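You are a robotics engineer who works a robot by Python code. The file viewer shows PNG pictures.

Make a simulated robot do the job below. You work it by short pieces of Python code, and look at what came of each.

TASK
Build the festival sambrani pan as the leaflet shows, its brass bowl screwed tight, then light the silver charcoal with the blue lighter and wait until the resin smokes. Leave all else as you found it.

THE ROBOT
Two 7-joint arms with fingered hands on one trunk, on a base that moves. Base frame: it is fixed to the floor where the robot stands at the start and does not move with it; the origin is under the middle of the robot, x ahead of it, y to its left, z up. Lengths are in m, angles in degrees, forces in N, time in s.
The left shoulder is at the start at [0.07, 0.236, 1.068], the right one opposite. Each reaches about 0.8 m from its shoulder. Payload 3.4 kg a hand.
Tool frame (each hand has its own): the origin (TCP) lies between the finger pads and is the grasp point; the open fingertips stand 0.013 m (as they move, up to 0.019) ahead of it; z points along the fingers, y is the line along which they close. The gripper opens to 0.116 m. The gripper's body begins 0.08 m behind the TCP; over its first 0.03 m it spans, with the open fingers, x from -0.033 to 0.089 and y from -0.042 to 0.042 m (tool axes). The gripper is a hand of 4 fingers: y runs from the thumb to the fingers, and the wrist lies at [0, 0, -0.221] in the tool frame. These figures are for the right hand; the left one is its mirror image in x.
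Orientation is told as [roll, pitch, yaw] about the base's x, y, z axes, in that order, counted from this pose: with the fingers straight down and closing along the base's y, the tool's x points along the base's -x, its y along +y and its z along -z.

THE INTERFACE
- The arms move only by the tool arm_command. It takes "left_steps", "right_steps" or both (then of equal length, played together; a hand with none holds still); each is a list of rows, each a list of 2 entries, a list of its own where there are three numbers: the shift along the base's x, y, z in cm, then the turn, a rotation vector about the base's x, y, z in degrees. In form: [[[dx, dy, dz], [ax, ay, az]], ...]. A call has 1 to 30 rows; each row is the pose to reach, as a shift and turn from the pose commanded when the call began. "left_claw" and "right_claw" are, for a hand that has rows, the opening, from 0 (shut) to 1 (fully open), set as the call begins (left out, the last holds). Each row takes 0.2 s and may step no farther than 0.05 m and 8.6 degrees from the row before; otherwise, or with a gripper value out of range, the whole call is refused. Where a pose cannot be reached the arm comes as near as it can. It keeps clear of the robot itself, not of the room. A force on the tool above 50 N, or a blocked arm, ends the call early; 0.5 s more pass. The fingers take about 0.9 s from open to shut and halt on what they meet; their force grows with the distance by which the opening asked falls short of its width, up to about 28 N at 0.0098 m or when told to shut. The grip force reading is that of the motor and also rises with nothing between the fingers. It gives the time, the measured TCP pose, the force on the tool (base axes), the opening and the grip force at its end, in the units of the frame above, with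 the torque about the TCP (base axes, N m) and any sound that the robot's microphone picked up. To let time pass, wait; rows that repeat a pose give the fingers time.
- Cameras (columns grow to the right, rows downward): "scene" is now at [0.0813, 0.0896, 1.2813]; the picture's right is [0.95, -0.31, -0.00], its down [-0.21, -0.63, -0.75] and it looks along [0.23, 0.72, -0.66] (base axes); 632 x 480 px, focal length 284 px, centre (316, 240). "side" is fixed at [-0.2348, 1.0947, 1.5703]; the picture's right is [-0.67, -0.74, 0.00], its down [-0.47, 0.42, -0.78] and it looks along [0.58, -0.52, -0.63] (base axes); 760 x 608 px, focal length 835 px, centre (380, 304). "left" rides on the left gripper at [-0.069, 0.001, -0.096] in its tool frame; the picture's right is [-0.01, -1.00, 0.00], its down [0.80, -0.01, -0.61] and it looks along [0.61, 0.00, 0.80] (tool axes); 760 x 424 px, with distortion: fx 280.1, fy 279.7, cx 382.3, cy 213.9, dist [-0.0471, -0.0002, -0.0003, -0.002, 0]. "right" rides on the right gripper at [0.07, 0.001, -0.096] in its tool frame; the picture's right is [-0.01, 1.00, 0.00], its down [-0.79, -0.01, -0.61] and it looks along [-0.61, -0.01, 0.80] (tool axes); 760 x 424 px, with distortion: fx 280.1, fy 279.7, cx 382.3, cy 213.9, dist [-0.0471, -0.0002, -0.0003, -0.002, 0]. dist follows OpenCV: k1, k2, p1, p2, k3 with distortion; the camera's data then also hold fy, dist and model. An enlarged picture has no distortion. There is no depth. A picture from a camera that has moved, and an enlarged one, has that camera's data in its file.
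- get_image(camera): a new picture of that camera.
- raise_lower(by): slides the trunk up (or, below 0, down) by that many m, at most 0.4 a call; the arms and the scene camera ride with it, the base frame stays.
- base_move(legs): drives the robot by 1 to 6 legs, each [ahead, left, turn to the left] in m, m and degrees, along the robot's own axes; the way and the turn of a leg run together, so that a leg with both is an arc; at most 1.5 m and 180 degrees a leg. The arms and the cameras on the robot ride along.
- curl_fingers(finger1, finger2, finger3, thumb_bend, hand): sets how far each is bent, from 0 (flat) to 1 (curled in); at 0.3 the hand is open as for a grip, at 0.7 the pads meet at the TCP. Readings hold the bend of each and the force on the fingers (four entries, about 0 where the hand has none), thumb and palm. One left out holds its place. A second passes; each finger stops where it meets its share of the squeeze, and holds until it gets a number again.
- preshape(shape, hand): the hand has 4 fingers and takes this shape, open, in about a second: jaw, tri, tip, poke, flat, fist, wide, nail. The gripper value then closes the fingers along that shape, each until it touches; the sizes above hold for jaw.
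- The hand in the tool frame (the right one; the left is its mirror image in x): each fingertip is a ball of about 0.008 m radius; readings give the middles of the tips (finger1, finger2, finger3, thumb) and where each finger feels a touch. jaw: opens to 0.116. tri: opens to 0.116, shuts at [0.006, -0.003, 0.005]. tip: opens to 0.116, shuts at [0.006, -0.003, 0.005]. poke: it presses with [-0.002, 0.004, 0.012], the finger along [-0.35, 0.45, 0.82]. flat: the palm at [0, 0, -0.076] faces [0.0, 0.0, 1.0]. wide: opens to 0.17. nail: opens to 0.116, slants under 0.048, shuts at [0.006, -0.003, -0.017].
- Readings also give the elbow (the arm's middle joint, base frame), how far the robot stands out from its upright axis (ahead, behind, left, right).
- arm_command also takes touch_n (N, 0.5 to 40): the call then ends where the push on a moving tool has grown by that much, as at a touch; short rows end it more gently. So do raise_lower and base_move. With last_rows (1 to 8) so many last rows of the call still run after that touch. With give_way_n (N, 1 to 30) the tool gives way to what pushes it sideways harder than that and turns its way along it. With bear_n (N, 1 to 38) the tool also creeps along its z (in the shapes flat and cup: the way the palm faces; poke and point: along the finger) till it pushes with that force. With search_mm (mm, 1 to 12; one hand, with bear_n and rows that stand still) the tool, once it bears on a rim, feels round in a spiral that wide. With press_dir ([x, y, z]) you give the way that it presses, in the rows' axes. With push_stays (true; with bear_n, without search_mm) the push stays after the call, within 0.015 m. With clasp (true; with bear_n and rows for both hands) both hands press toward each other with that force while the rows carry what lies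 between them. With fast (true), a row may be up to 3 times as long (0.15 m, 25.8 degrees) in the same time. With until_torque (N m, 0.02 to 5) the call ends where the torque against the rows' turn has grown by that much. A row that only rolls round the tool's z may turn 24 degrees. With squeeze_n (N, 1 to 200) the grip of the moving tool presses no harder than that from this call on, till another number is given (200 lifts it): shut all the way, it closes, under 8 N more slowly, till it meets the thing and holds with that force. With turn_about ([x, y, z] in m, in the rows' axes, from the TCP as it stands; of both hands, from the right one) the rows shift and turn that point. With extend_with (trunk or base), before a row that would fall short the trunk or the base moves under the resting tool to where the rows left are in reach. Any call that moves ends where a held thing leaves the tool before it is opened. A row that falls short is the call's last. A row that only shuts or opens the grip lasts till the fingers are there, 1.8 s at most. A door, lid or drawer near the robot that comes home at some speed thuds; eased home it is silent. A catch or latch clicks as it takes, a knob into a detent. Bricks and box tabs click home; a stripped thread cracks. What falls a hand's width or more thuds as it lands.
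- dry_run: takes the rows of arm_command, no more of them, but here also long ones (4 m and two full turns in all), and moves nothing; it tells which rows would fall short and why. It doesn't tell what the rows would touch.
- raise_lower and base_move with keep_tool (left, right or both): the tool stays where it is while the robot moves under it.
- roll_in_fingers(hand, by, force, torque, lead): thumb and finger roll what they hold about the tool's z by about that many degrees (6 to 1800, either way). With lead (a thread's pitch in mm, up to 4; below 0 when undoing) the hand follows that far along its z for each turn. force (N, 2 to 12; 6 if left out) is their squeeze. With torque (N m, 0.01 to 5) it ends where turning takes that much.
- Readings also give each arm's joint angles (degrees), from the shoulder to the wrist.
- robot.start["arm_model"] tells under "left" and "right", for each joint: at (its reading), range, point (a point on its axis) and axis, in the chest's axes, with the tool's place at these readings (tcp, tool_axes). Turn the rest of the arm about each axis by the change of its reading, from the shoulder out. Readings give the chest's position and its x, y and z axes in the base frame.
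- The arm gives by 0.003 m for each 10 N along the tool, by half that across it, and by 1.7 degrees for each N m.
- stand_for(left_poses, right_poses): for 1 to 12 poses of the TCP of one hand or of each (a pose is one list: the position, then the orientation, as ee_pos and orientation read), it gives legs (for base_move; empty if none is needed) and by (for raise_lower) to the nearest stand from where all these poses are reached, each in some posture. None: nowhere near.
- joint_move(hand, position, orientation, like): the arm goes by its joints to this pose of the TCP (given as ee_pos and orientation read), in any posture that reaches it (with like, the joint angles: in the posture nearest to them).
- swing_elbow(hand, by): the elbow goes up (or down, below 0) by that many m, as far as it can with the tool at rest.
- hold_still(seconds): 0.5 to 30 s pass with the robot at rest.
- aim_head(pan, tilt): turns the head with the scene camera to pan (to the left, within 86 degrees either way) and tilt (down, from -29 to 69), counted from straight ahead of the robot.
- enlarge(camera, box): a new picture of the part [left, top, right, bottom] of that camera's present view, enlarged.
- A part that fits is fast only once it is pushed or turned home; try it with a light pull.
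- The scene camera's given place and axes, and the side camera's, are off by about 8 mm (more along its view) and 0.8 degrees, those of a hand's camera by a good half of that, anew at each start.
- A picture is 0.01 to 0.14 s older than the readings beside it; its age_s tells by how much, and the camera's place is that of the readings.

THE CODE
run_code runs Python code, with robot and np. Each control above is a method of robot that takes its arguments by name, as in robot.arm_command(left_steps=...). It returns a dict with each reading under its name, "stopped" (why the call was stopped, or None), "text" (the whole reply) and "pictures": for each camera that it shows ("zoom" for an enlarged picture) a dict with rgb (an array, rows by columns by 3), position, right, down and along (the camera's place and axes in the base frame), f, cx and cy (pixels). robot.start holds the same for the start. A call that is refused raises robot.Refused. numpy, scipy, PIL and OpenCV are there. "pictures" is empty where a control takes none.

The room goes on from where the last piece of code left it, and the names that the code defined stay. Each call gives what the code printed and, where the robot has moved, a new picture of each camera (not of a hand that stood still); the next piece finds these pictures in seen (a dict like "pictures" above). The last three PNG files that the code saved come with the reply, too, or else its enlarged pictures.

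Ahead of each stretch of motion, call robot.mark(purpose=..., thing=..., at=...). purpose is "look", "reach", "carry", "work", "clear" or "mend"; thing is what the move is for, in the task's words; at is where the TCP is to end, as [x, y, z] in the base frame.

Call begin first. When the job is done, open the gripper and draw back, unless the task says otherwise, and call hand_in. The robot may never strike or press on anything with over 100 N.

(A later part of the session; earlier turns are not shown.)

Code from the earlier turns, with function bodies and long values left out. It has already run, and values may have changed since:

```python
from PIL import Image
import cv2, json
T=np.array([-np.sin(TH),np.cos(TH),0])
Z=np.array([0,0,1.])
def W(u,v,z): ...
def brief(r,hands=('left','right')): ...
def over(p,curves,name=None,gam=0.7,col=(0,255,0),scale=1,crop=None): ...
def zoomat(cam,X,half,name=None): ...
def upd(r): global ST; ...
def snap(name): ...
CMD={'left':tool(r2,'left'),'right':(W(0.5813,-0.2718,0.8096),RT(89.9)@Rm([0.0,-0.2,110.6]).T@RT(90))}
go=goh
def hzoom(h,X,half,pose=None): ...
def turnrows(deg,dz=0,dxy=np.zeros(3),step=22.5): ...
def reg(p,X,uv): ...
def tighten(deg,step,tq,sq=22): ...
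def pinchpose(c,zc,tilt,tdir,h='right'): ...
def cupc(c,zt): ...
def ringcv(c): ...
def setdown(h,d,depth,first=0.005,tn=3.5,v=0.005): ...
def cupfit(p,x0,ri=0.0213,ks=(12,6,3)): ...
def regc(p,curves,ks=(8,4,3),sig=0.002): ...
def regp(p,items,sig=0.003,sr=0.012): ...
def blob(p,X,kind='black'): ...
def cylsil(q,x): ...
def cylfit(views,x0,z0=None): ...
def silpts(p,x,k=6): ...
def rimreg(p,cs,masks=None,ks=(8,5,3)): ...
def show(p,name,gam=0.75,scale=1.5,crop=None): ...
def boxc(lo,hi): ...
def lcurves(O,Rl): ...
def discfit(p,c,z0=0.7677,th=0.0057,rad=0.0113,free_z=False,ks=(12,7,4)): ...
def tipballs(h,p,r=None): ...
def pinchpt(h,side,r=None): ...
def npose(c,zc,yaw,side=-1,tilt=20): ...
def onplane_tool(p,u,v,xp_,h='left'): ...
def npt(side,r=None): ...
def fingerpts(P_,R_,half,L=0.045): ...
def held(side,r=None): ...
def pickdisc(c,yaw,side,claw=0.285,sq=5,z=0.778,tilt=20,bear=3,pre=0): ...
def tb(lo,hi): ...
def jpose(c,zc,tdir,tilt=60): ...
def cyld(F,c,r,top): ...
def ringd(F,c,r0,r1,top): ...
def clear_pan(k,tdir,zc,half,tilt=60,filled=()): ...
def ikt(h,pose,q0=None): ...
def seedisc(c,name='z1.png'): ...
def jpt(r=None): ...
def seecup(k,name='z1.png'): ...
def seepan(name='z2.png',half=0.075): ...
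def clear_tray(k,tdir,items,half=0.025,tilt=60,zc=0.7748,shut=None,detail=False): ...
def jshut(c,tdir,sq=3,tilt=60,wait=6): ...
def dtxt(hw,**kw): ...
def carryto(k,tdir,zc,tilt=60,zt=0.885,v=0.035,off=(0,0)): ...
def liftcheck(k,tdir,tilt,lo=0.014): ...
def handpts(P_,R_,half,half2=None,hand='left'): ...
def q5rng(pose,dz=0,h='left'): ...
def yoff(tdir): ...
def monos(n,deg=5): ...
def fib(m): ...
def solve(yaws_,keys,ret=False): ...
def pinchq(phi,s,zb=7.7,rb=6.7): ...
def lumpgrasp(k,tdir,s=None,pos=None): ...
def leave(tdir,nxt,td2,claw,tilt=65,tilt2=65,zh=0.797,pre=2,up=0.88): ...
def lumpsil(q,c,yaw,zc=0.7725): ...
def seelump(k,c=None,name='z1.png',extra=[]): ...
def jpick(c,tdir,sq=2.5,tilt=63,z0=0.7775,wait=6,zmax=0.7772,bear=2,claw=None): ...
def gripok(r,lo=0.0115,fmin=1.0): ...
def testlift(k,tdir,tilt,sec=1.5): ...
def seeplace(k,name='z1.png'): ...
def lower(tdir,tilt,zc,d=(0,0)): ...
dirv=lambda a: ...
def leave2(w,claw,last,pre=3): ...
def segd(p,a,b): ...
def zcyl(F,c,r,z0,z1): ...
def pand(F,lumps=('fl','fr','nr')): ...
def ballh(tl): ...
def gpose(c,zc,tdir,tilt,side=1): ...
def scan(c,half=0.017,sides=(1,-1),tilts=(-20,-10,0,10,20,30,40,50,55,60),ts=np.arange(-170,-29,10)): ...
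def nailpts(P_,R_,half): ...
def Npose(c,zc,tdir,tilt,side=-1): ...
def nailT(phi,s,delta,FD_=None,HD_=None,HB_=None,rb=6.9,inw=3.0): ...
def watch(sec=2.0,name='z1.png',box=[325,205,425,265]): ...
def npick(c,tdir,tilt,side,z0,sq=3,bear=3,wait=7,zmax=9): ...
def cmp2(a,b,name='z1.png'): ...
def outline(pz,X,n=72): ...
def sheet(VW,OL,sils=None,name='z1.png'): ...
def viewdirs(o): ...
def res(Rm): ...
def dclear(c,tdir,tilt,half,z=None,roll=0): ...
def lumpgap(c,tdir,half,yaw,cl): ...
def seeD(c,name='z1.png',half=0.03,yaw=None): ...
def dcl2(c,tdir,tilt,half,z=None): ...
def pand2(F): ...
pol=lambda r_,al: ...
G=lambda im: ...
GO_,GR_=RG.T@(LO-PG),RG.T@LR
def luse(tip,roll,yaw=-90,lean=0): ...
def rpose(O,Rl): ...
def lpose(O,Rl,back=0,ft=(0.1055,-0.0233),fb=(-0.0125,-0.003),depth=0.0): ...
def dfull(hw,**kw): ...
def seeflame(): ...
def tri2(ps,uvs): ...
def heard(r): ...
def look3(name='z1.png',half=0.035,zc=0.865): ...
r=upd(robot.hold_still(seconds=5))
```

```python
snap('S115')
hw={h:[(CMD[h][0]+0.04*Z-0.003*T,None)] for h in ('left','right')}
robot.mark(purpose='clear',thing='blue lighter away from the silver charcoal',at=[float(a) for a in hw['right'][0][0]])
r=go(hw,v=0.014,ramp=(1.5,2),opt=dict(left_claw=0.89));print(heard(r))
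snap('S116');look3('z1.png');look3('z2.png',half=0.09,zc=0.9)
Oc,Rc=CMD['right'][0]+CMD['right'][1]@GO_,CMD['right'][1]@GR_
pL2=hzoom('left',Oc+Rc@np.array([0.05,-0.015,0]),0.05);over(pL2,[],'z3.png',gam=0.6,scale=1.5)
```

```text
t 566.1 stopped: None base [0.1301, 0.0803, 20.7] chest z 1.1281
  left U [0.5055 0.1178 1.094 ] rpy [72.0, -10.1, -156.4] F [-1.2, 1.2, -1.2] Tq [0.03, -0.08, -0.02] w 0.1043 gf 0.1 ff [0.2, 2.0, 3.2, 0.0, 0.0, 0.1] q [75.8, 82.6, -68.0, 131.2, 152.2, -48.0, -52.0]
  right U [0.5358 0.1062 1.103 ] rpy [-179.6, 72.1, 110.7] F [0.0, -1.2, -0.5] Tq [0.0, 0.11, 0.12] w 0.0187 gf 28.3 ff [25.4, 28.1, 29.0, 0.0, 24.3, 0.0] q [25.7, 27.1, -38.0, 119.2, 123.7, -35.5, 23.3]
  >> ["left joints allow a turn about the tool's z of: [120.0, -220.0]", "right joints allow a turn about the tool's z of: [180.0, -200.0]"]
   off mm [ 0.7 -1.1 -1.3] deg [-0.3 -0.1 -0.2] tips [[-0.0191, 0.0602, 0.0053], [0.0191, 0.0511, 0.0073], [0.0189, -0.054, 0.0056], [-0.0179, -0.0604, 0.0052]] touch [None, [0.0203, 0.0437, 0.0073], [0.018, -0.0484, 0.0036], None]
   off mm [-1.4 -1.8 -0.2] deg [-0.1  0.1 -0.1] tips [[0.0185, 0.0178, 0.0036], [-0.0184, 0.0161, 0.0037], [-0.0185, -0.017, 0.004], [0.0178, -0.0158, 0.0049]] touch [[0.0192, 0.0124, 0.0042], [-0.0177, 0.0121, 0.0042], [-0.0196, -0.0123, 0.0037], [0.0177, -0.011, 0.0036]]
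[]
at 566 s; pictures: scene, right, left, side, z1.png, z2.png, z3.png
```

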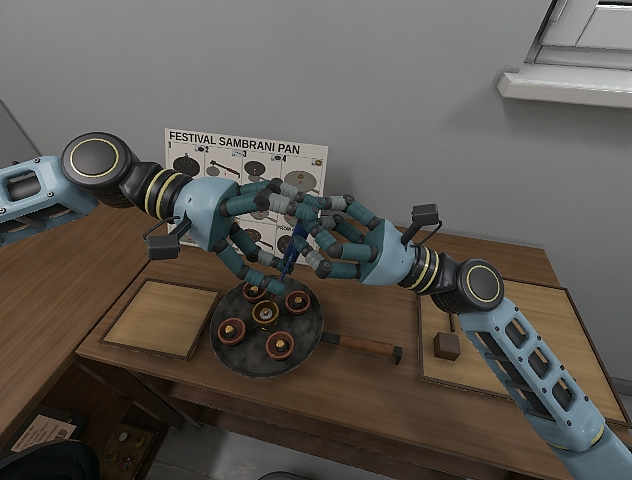

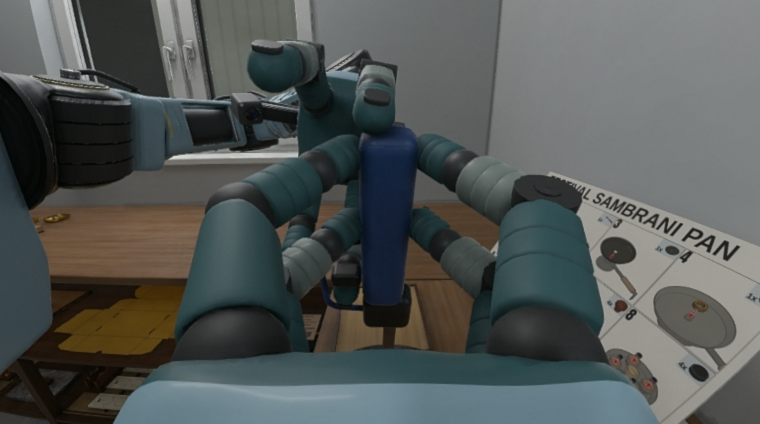

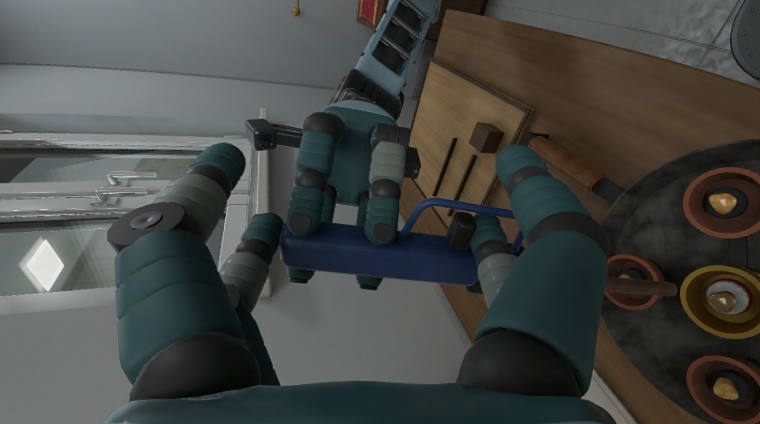

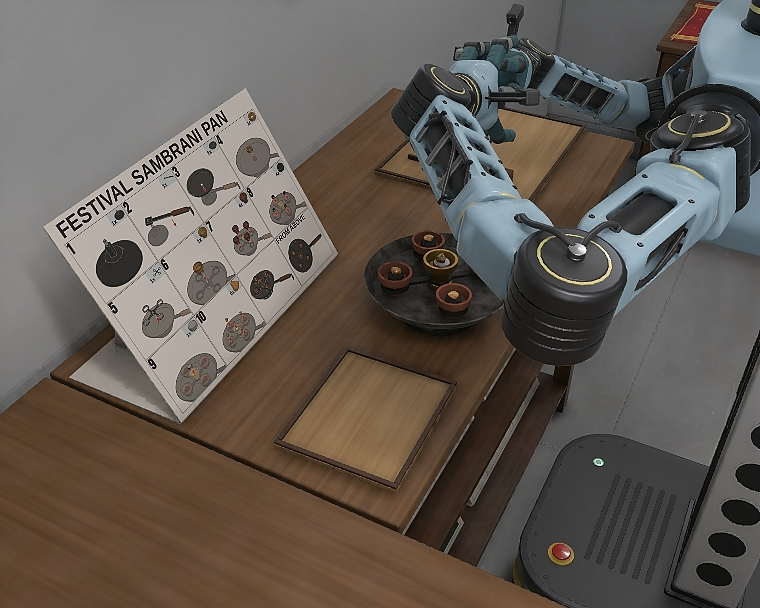

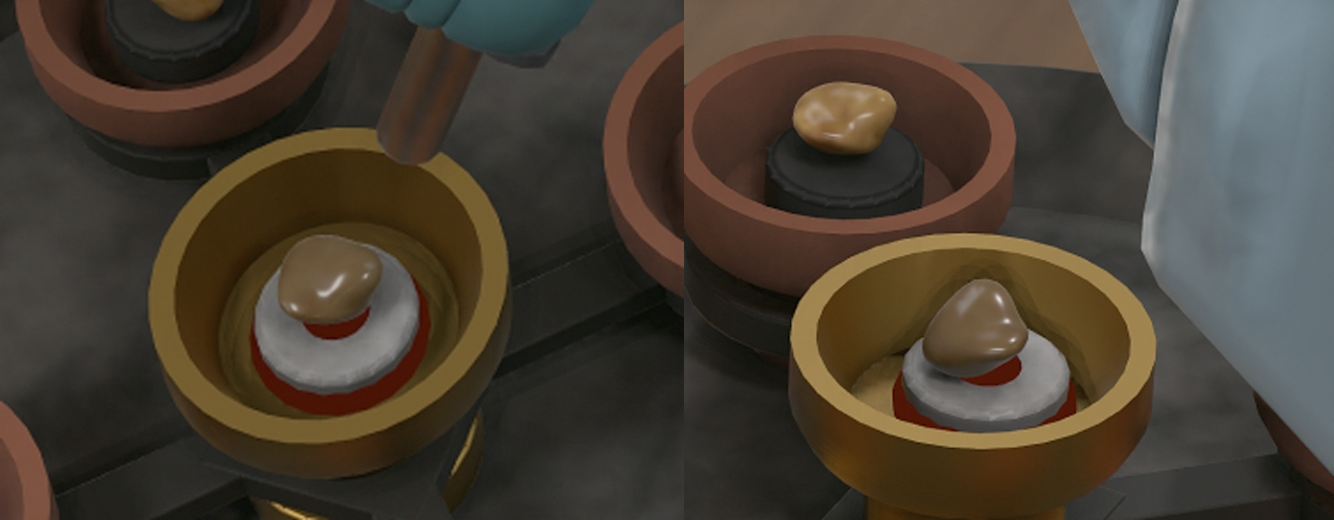

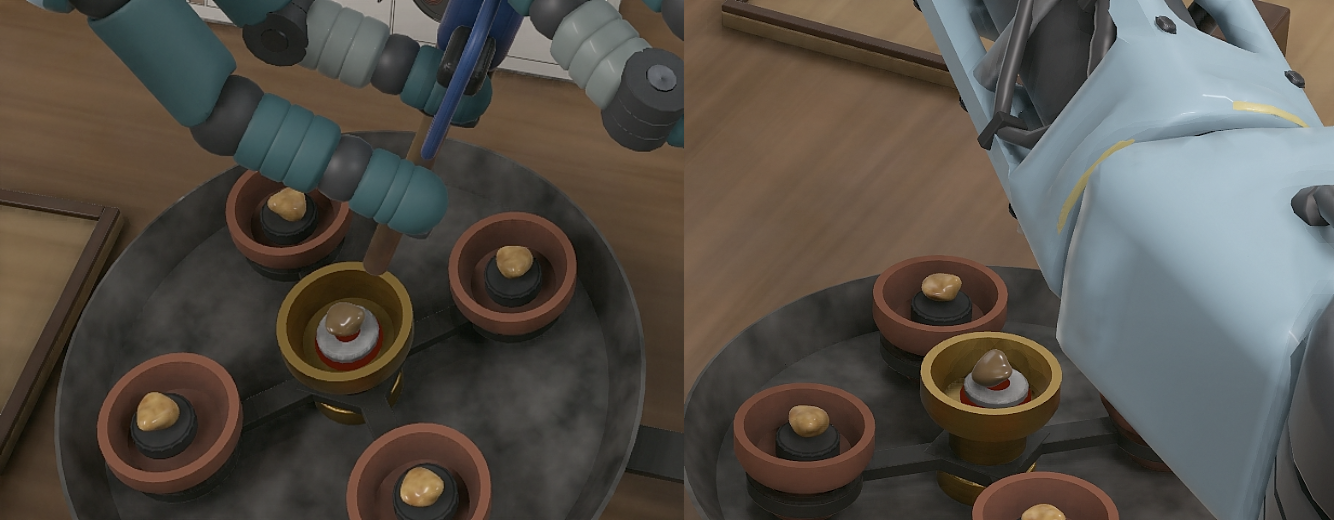

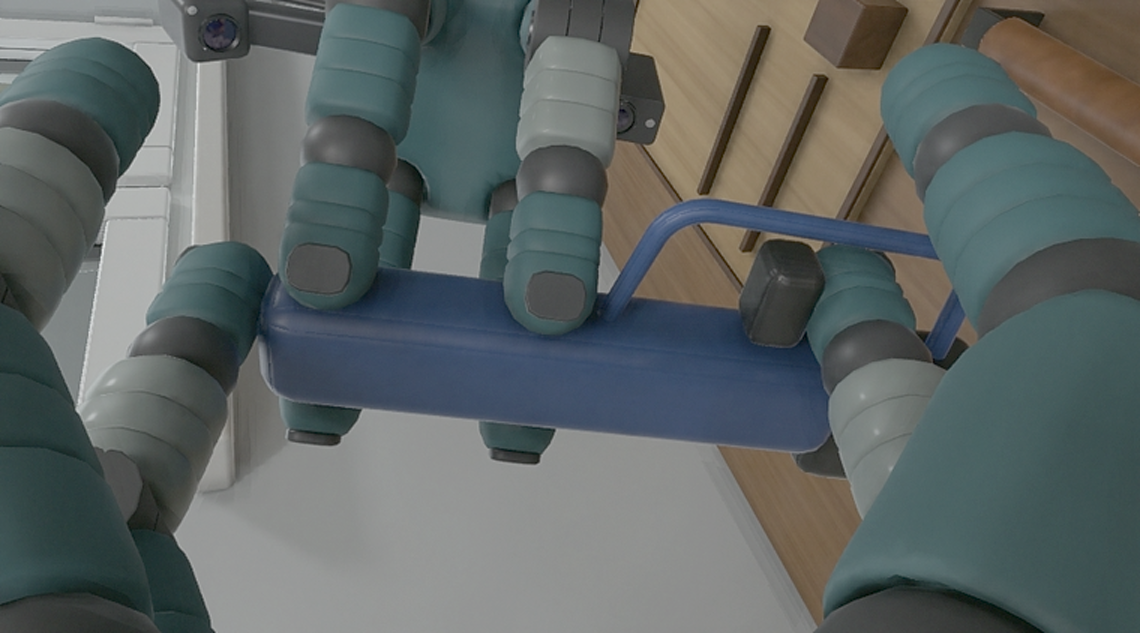

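```python
r=upd(robot.hold_still(seconds=1.5));brief(r);print(r['left_fingertips'],r.get('left_touch'),heard(r));look3('z1.png');look3('z2.png',half=0.09,zc=0.9)
```

```text
t 567.7 stopped: None base [0.1301, 0.0803, 20.7] chest z 1.1282
  left U [0.5056 0.1172 1.0939] rpy [72.0, -10.4, -156.4] F [0.0, -1.3, -0.5] Tq [0.01, 0.01, 0.0] w 0.1046 gf 0.1 ff [0.0, 0.0, 0.0, 0.0, 0.2, 0.0] q [75.8, 82.5, -68.1, 131.2, 152.1, -48.0, -51.7]
  right U [0.5357 0.1068 1.1029] rpy [179.5, 72.1, 109.9] F [-0.7, 0.3, -0.2] Tq [-0.02, 0.0, -0.02] w 0.0187 gf 28.0 ff [24.6, 28.8, 28.0, 0.0, 25.3, 0.0] q [25.7, 27.0, -38.1, 119.2, 123.6, -35.5, 23.1]
[[-0.0191, 0.0602, 0.0053], [0.0192, 0.0596, 0.0048], [0.0187, -0.0602, 0.0057], [-0.0179, -0.0604, 0.0052]] None []
at 568 s; pictures: scene, side, z1.png, z2.png
```

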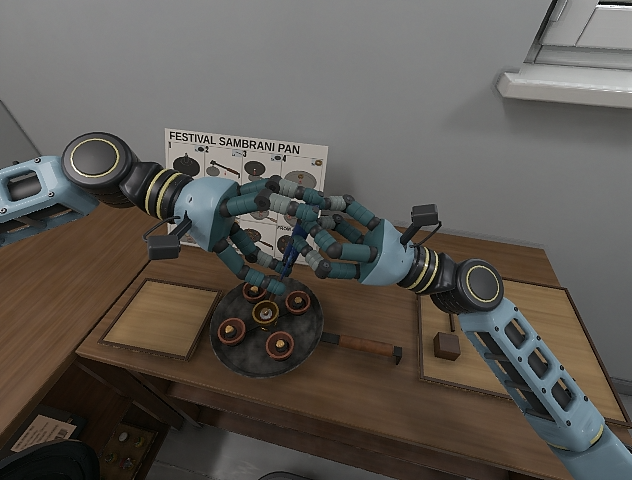

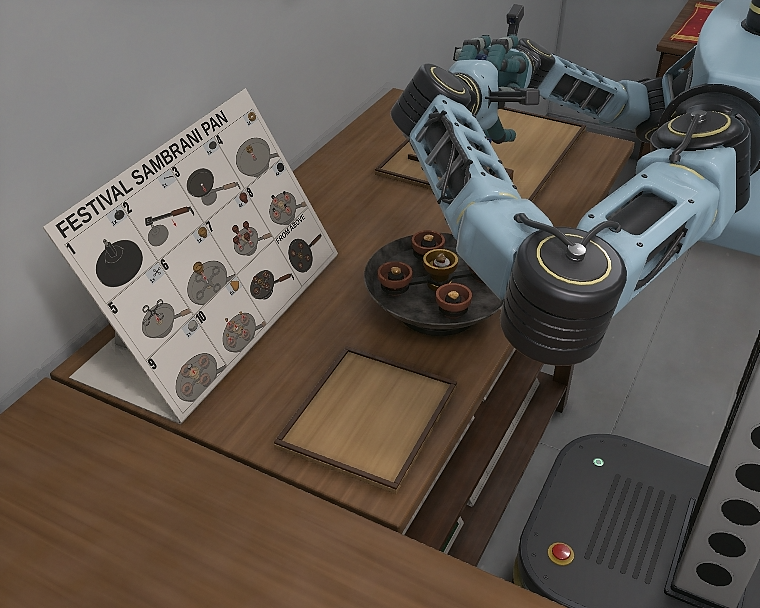

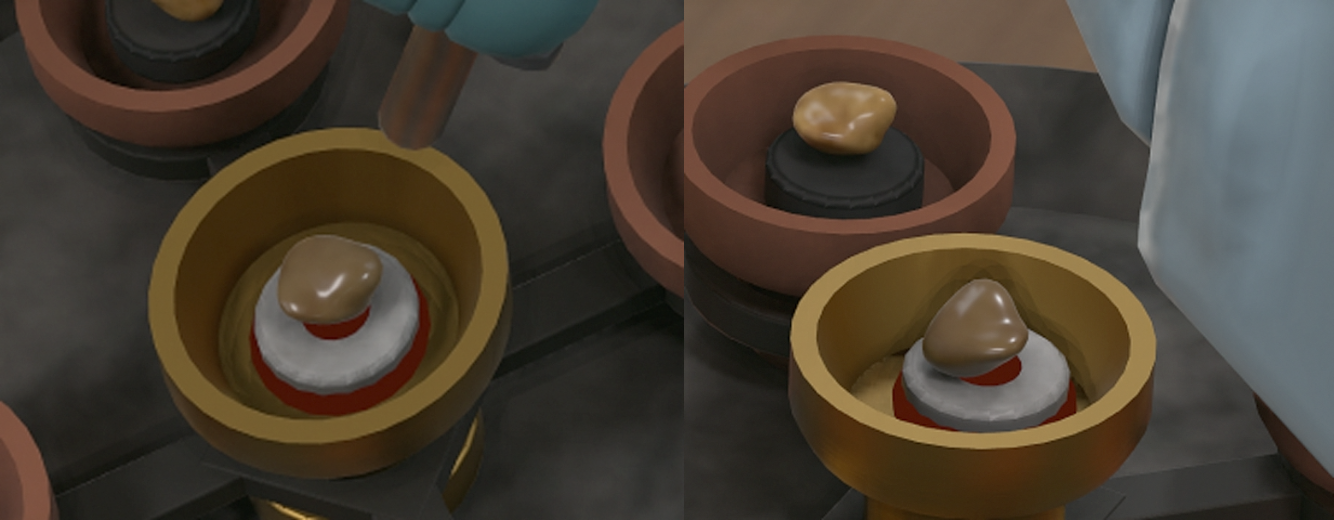

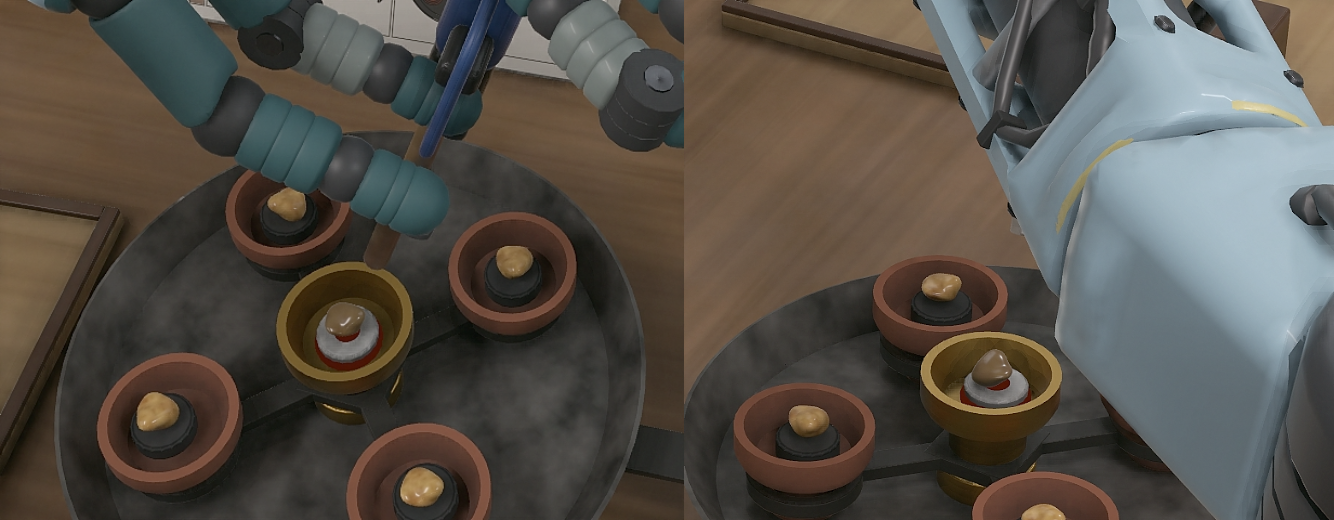

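```python
r=upd(robot.hold_still(seconds=6));print(r['time_s'],heard(r));look3('z1.png');look3('z2.png',half=0.09,zc=0.9)
```

```text
573.7 []
at 574 s; pictures: scene, side, z1.png, z2.png
```

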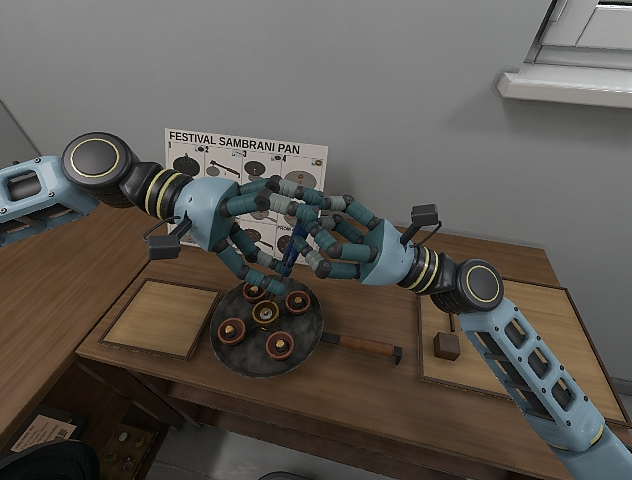

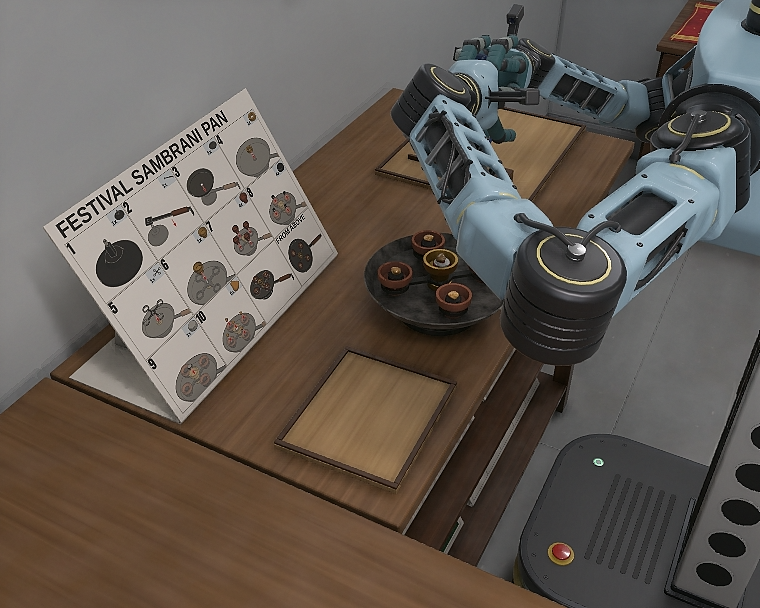

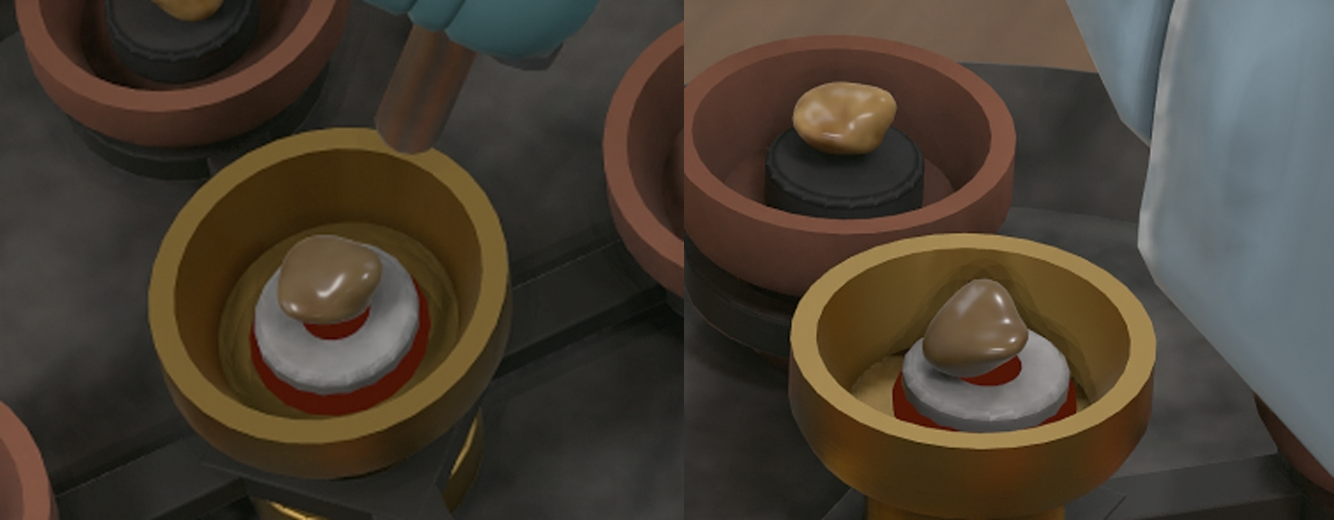

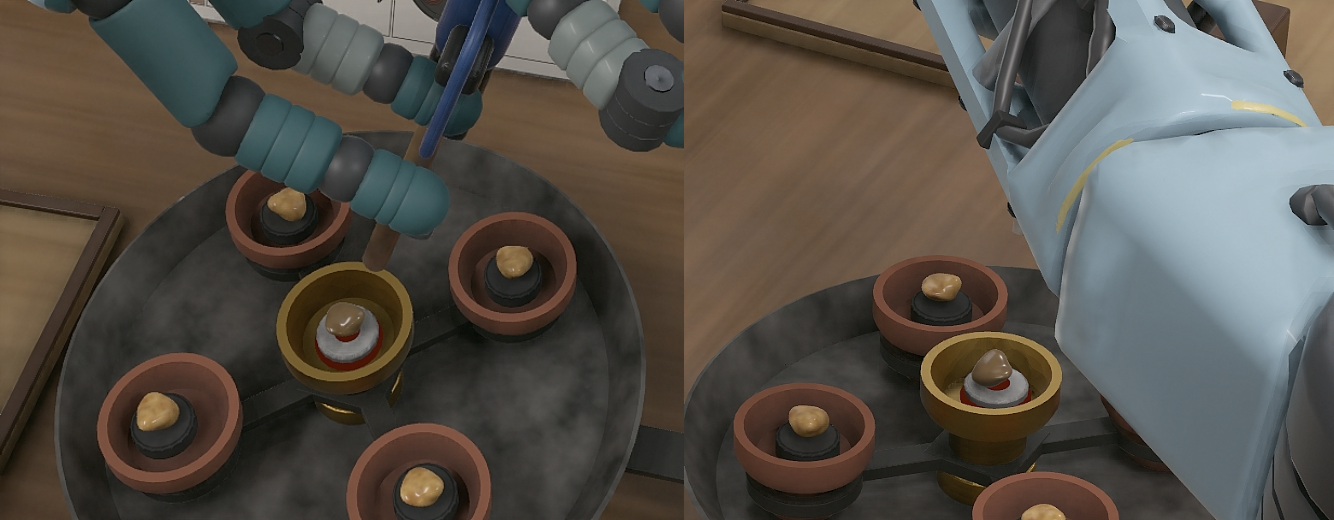

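```python
r=upd(robot.hold_still(seconds=8));print(r['time_s'],heard(r));look3('z1.png');look3('z2.png',half=0.09,zc=0.9)
```

```text
581.7 []
at 582 s; pictures: scene, side, z1.png, z2.png
```

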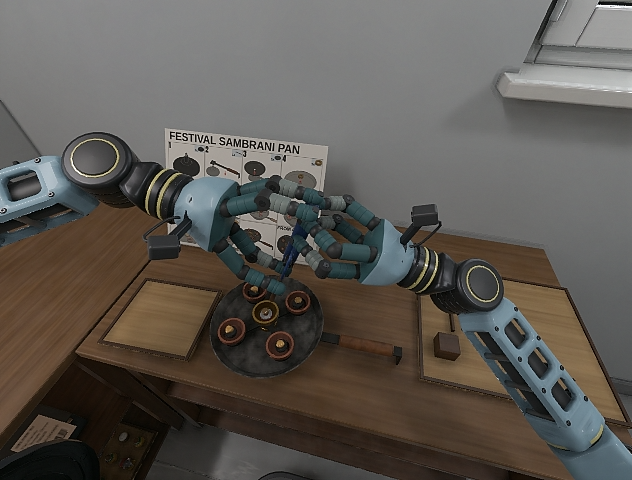

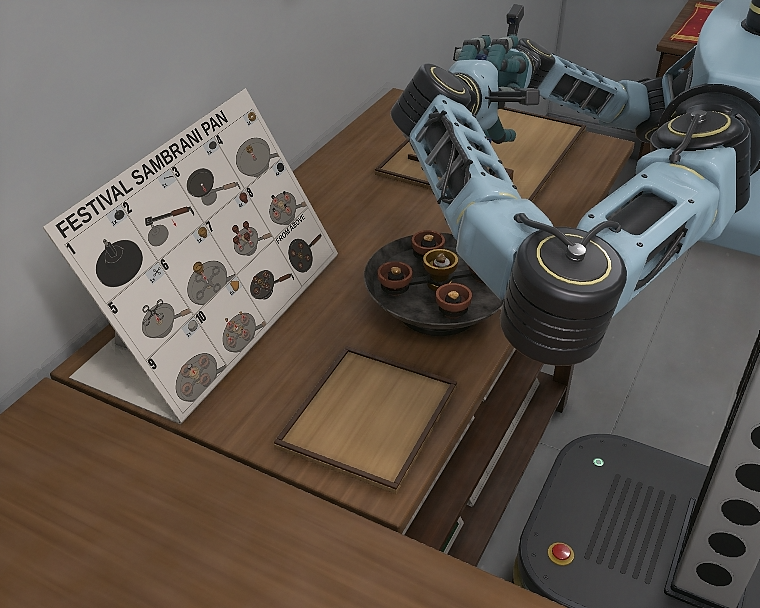

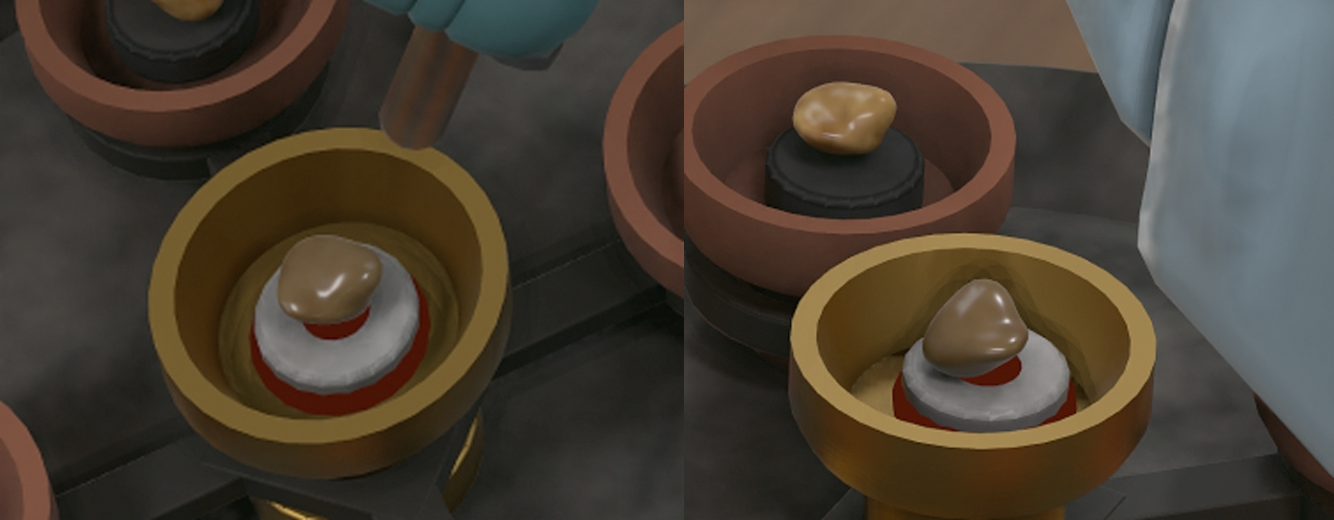

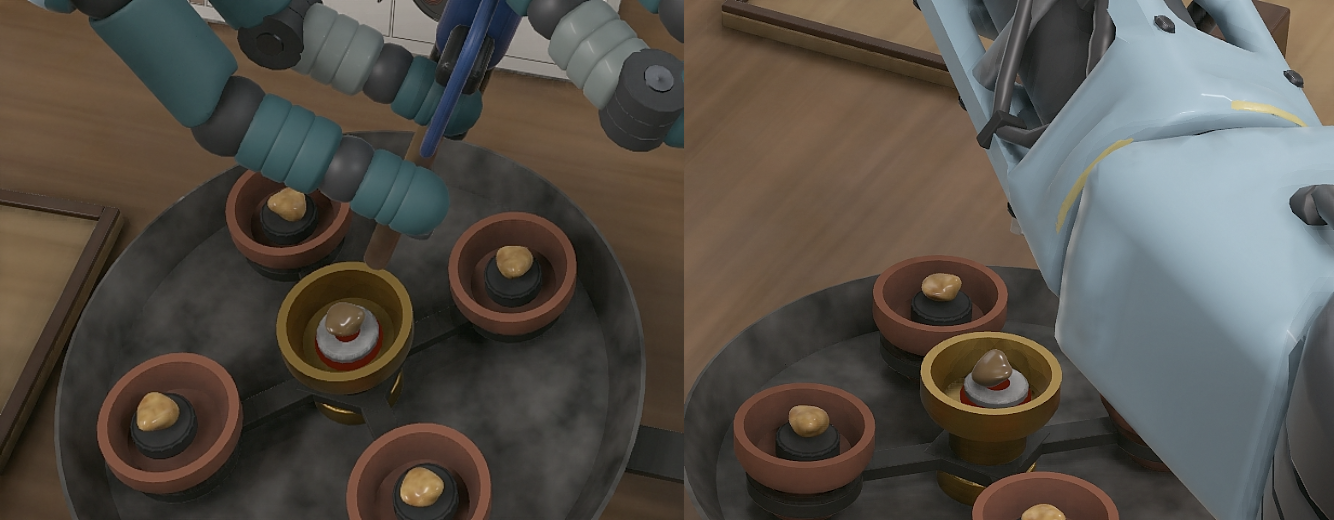

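```python
r=upd(robot.hold_still(seconds=10));print(r['time_s'],heard(r));look3('z1.png');look3('z2.png',half=0.09,zc=0.9)
```

```text
591.7 []
at 592 s; pictures: scene, side, z1.png, z2.png
```

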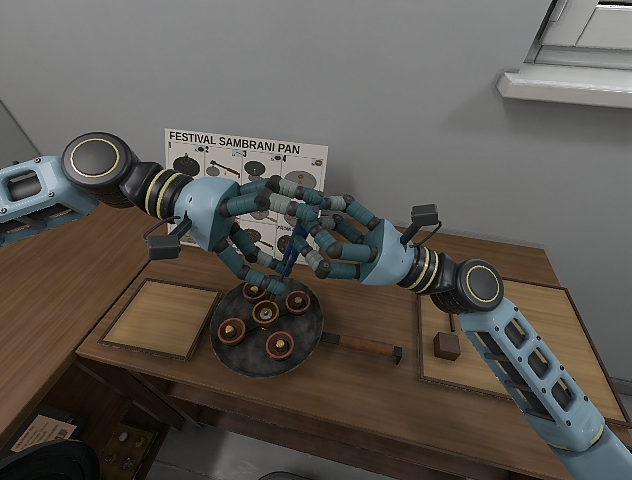

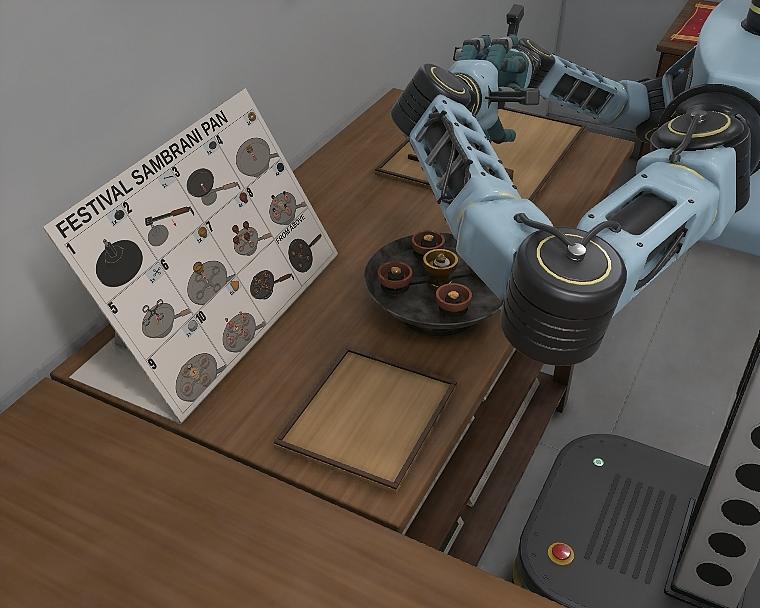

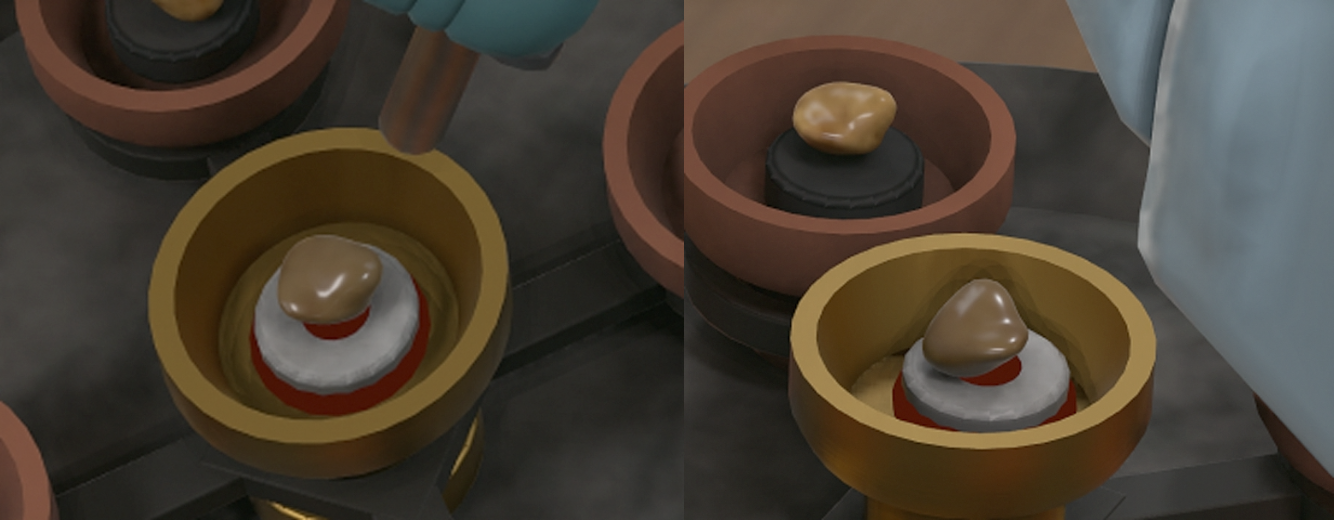

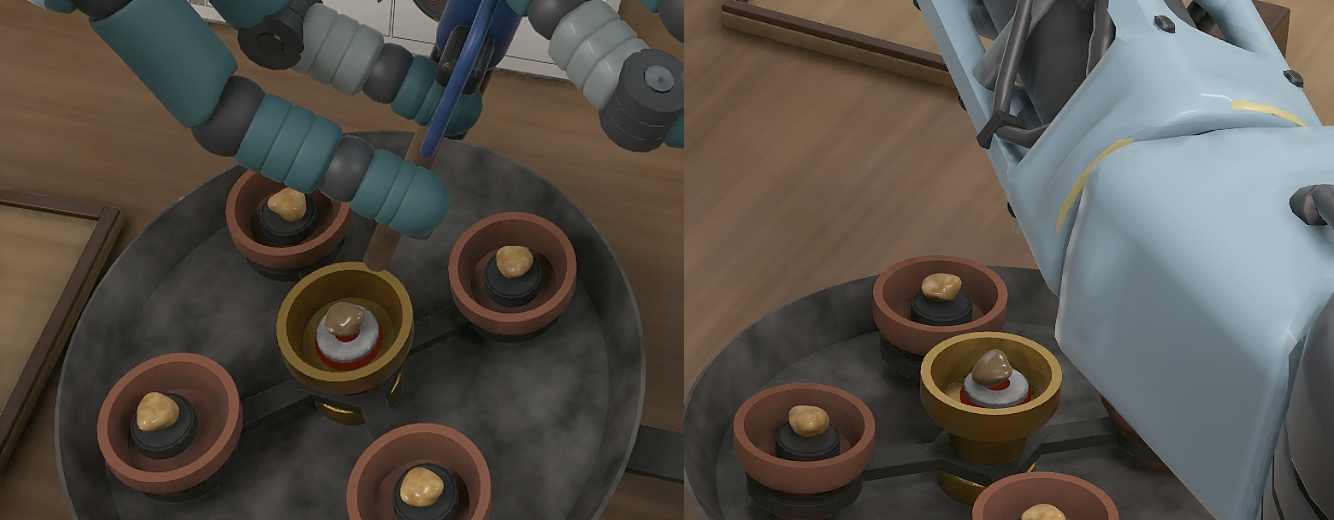

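```python
def grab():
    return [zoomat('scene',W(0.537,0.188,0.9),0.09)['rgb'],zoomat('side',W(0.537,0.188,0.9),0.09)['rgb']]
def dif(A,B,name='z2.png'):
    out=[]
    for a,b in zip(A,B):
        a=cv2.GaussianBlur(a.astype(np.float32),(0,0),2);b=cv2.GaussianBlur(b.astype(np.float32),(0,0),2);b*=np.median(a)/np.median(b)
        d=np.clip(128+8*(b-a),0,255).astype(np.uint8);out.append(cv2.resize(d,(int(520*d.shape[1]/d.shape[0]),520)))
    Image.fromarray(np.hstack(out)).save(name)
g0=grab()
r=upd(robot.hold_still(seconds=15));print(r['time_s'],heard(r));g1=grab();dif(g0,g1,'z3.png');look3('z1.png');look3('z2.png',half=0.09,zc=0.9)
```

```text
606.7 []
at 607 s; pictures: scene, side, z3.png, z1.png, z2.png
```

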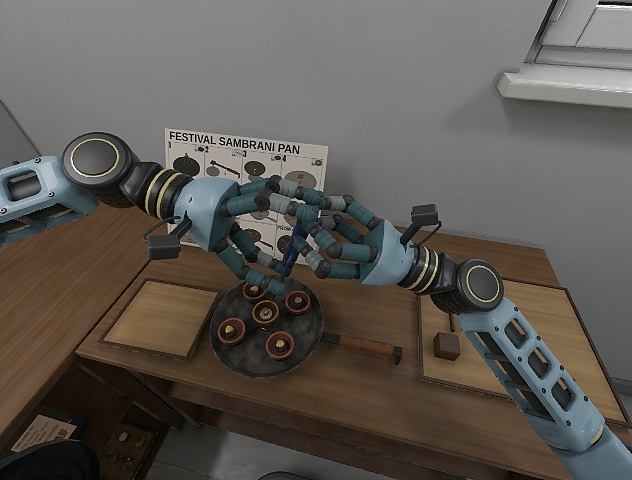

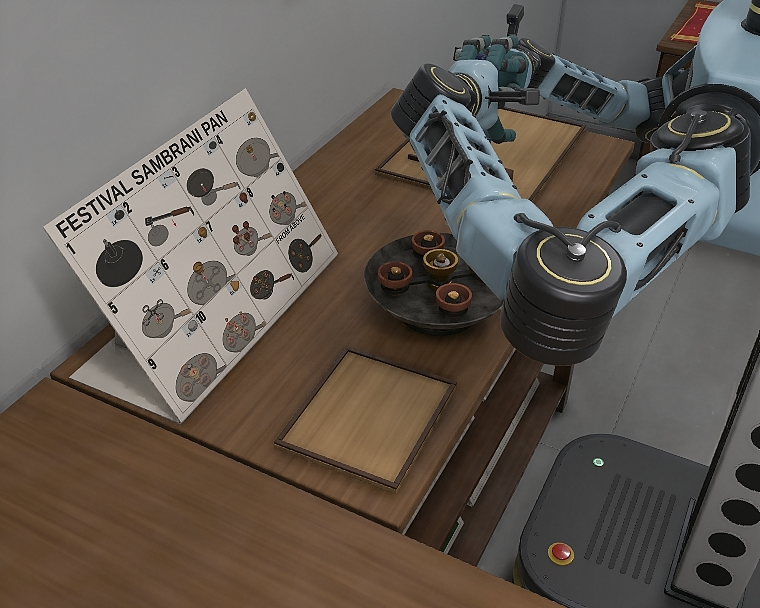

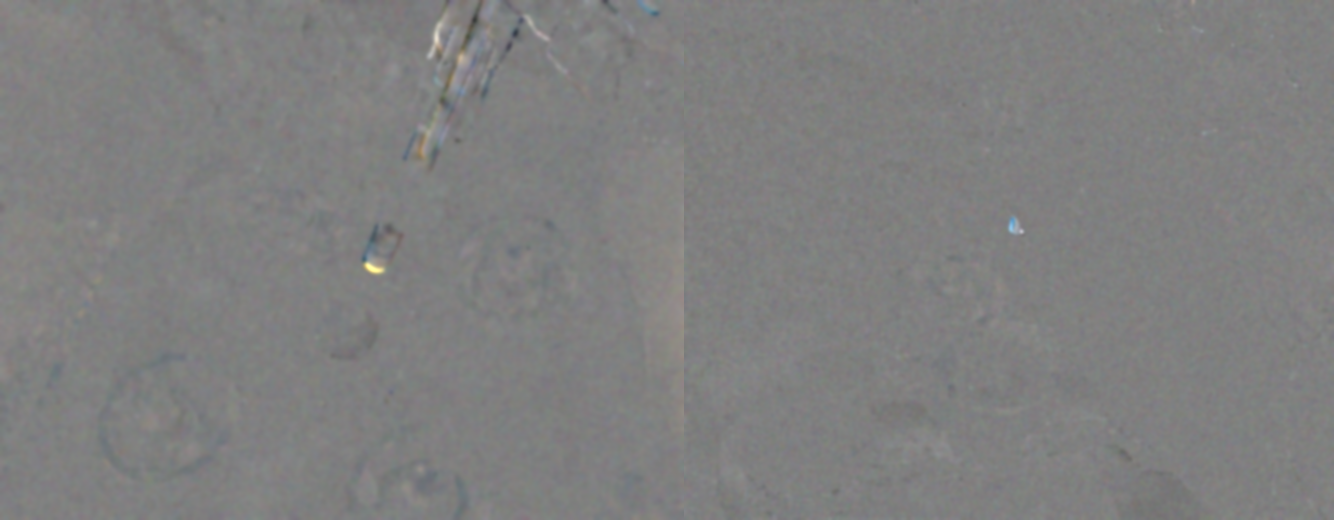

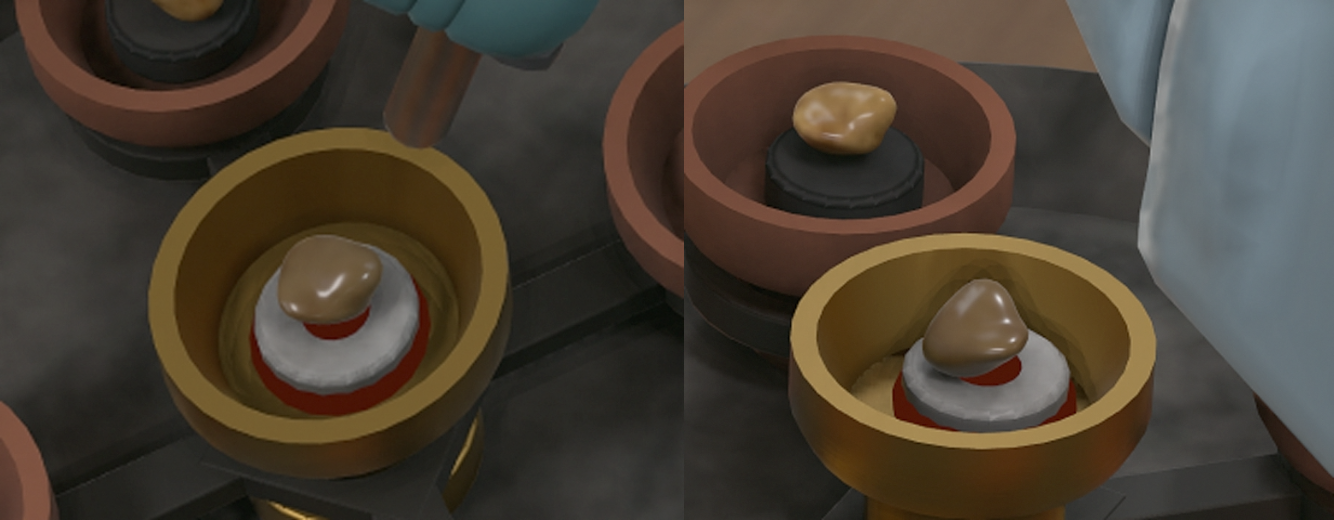

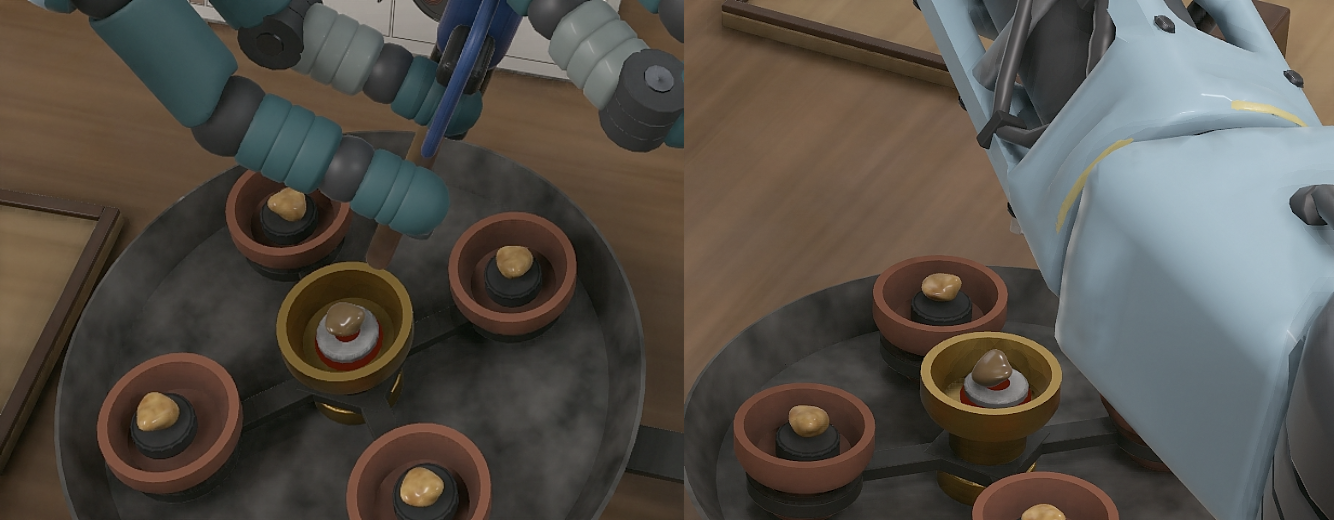

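```python
g0=g1
r=upd(robot.hold_still(seconds=25));print(r['time_s'],heard(r));g1=grab();dif(g0,g1,'z3.png');look3('z1.png')
p=robot.get_image(camera='left')['pictures']['left'];Image.fromarray((255*(p['rgb']/255.)**0.7).astype(np.uint8)).resize((1520,848),Image.BICUBIC).save('z2.png');print(r['text'])
```

```text
631.7 []
time_s: 631.7
left_ee_pos: [0.4328, 0.2865, 1.0939]
left_orientation: [72.0, -10.4, -156.4]
left_ft_force: [-0.2, 0.1, 0.5]
left_mean force: [-0.06, 0.03, 0.03]
left_torque: [0.02, -0.04, 0.05]
left_gripper_width: 0.1046
left_gripper_force: 0.1
left_shape: jaw
left_bend: [0.34, 0.34, 0.34, 0.34]
left_finger forces: [0.1, 0.1, 0.1, 0.0, 0.0, 0.1]
left_fingertips: [[-0.0191, 0.0602, 0.0053], [0.0192, 0.0596, 0.0048], [0.0187, -0.0602, 0.0057], [-0.0179, -0.0604, 0.0052]]
left_joint angles: [75.8, 82.5, -68.1, 131.2, 152.1, -48.0, -51.7]
left_elbow: [0.0789, 0.5989, 1.123]
right_ee_pos: [0.4647, 0.2872, 1.1029]
right_orientation: [179.7, 72.1, 109.8]
right_ft_force: [-0.3, 1.1, 0.0]
right_mean force: [0.01, -0.06, -0.58]
right_torque: [0.0, 0.01, -0.03]
right_gripper_width: 0.0187
right_gripper_force: 27.9
right_shape: jaw
right_bend: [0.64, 0.65, 0.64, 0.64]
right_finger forces: [24.3, 29.3, 28.8, 0.0, 24.9, 0.1]
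right_fingertips: [[0.0193, 0.0163, 0.0042], [-0.0184, 0.0161, 0.0037], [-0.0188, -0.0171, 0.0037], [0.0185, -0.0157, 0.0039]]
right_touch: [[0.0191, 0.0132, 0.0034], [-0.018, 0.0117, 0.0037], [-0.0189, -0.0117, 0.0046], [0.0177, -0.0107, 0.0044]]
right_joint angles: [25.7, 27.0, -38.1, 119.2, 123.6, -35.5, 23.1]
right_elbow: [0.4396, -0.1714, 0.912]
trunk travel left (down, up): [-0.635, 0.305]
robot x, y, heading: [0.1301, 0.0803, 20.7]
stands out: [0.443, 0.263, 0.571, 0.416]
chest position: [0.1326, 0.0814, 1.1282]
chest axes: [[0.9362, 0.3515, -0.002], [-0.3515, 0.9362, -0.0008], [0.0016, 0.0014, 1.0]]
head pan, tilt: [12.0, 44.9]
at 632 s; pictures: scene, side, z3.png, z1.png, z2.png
```

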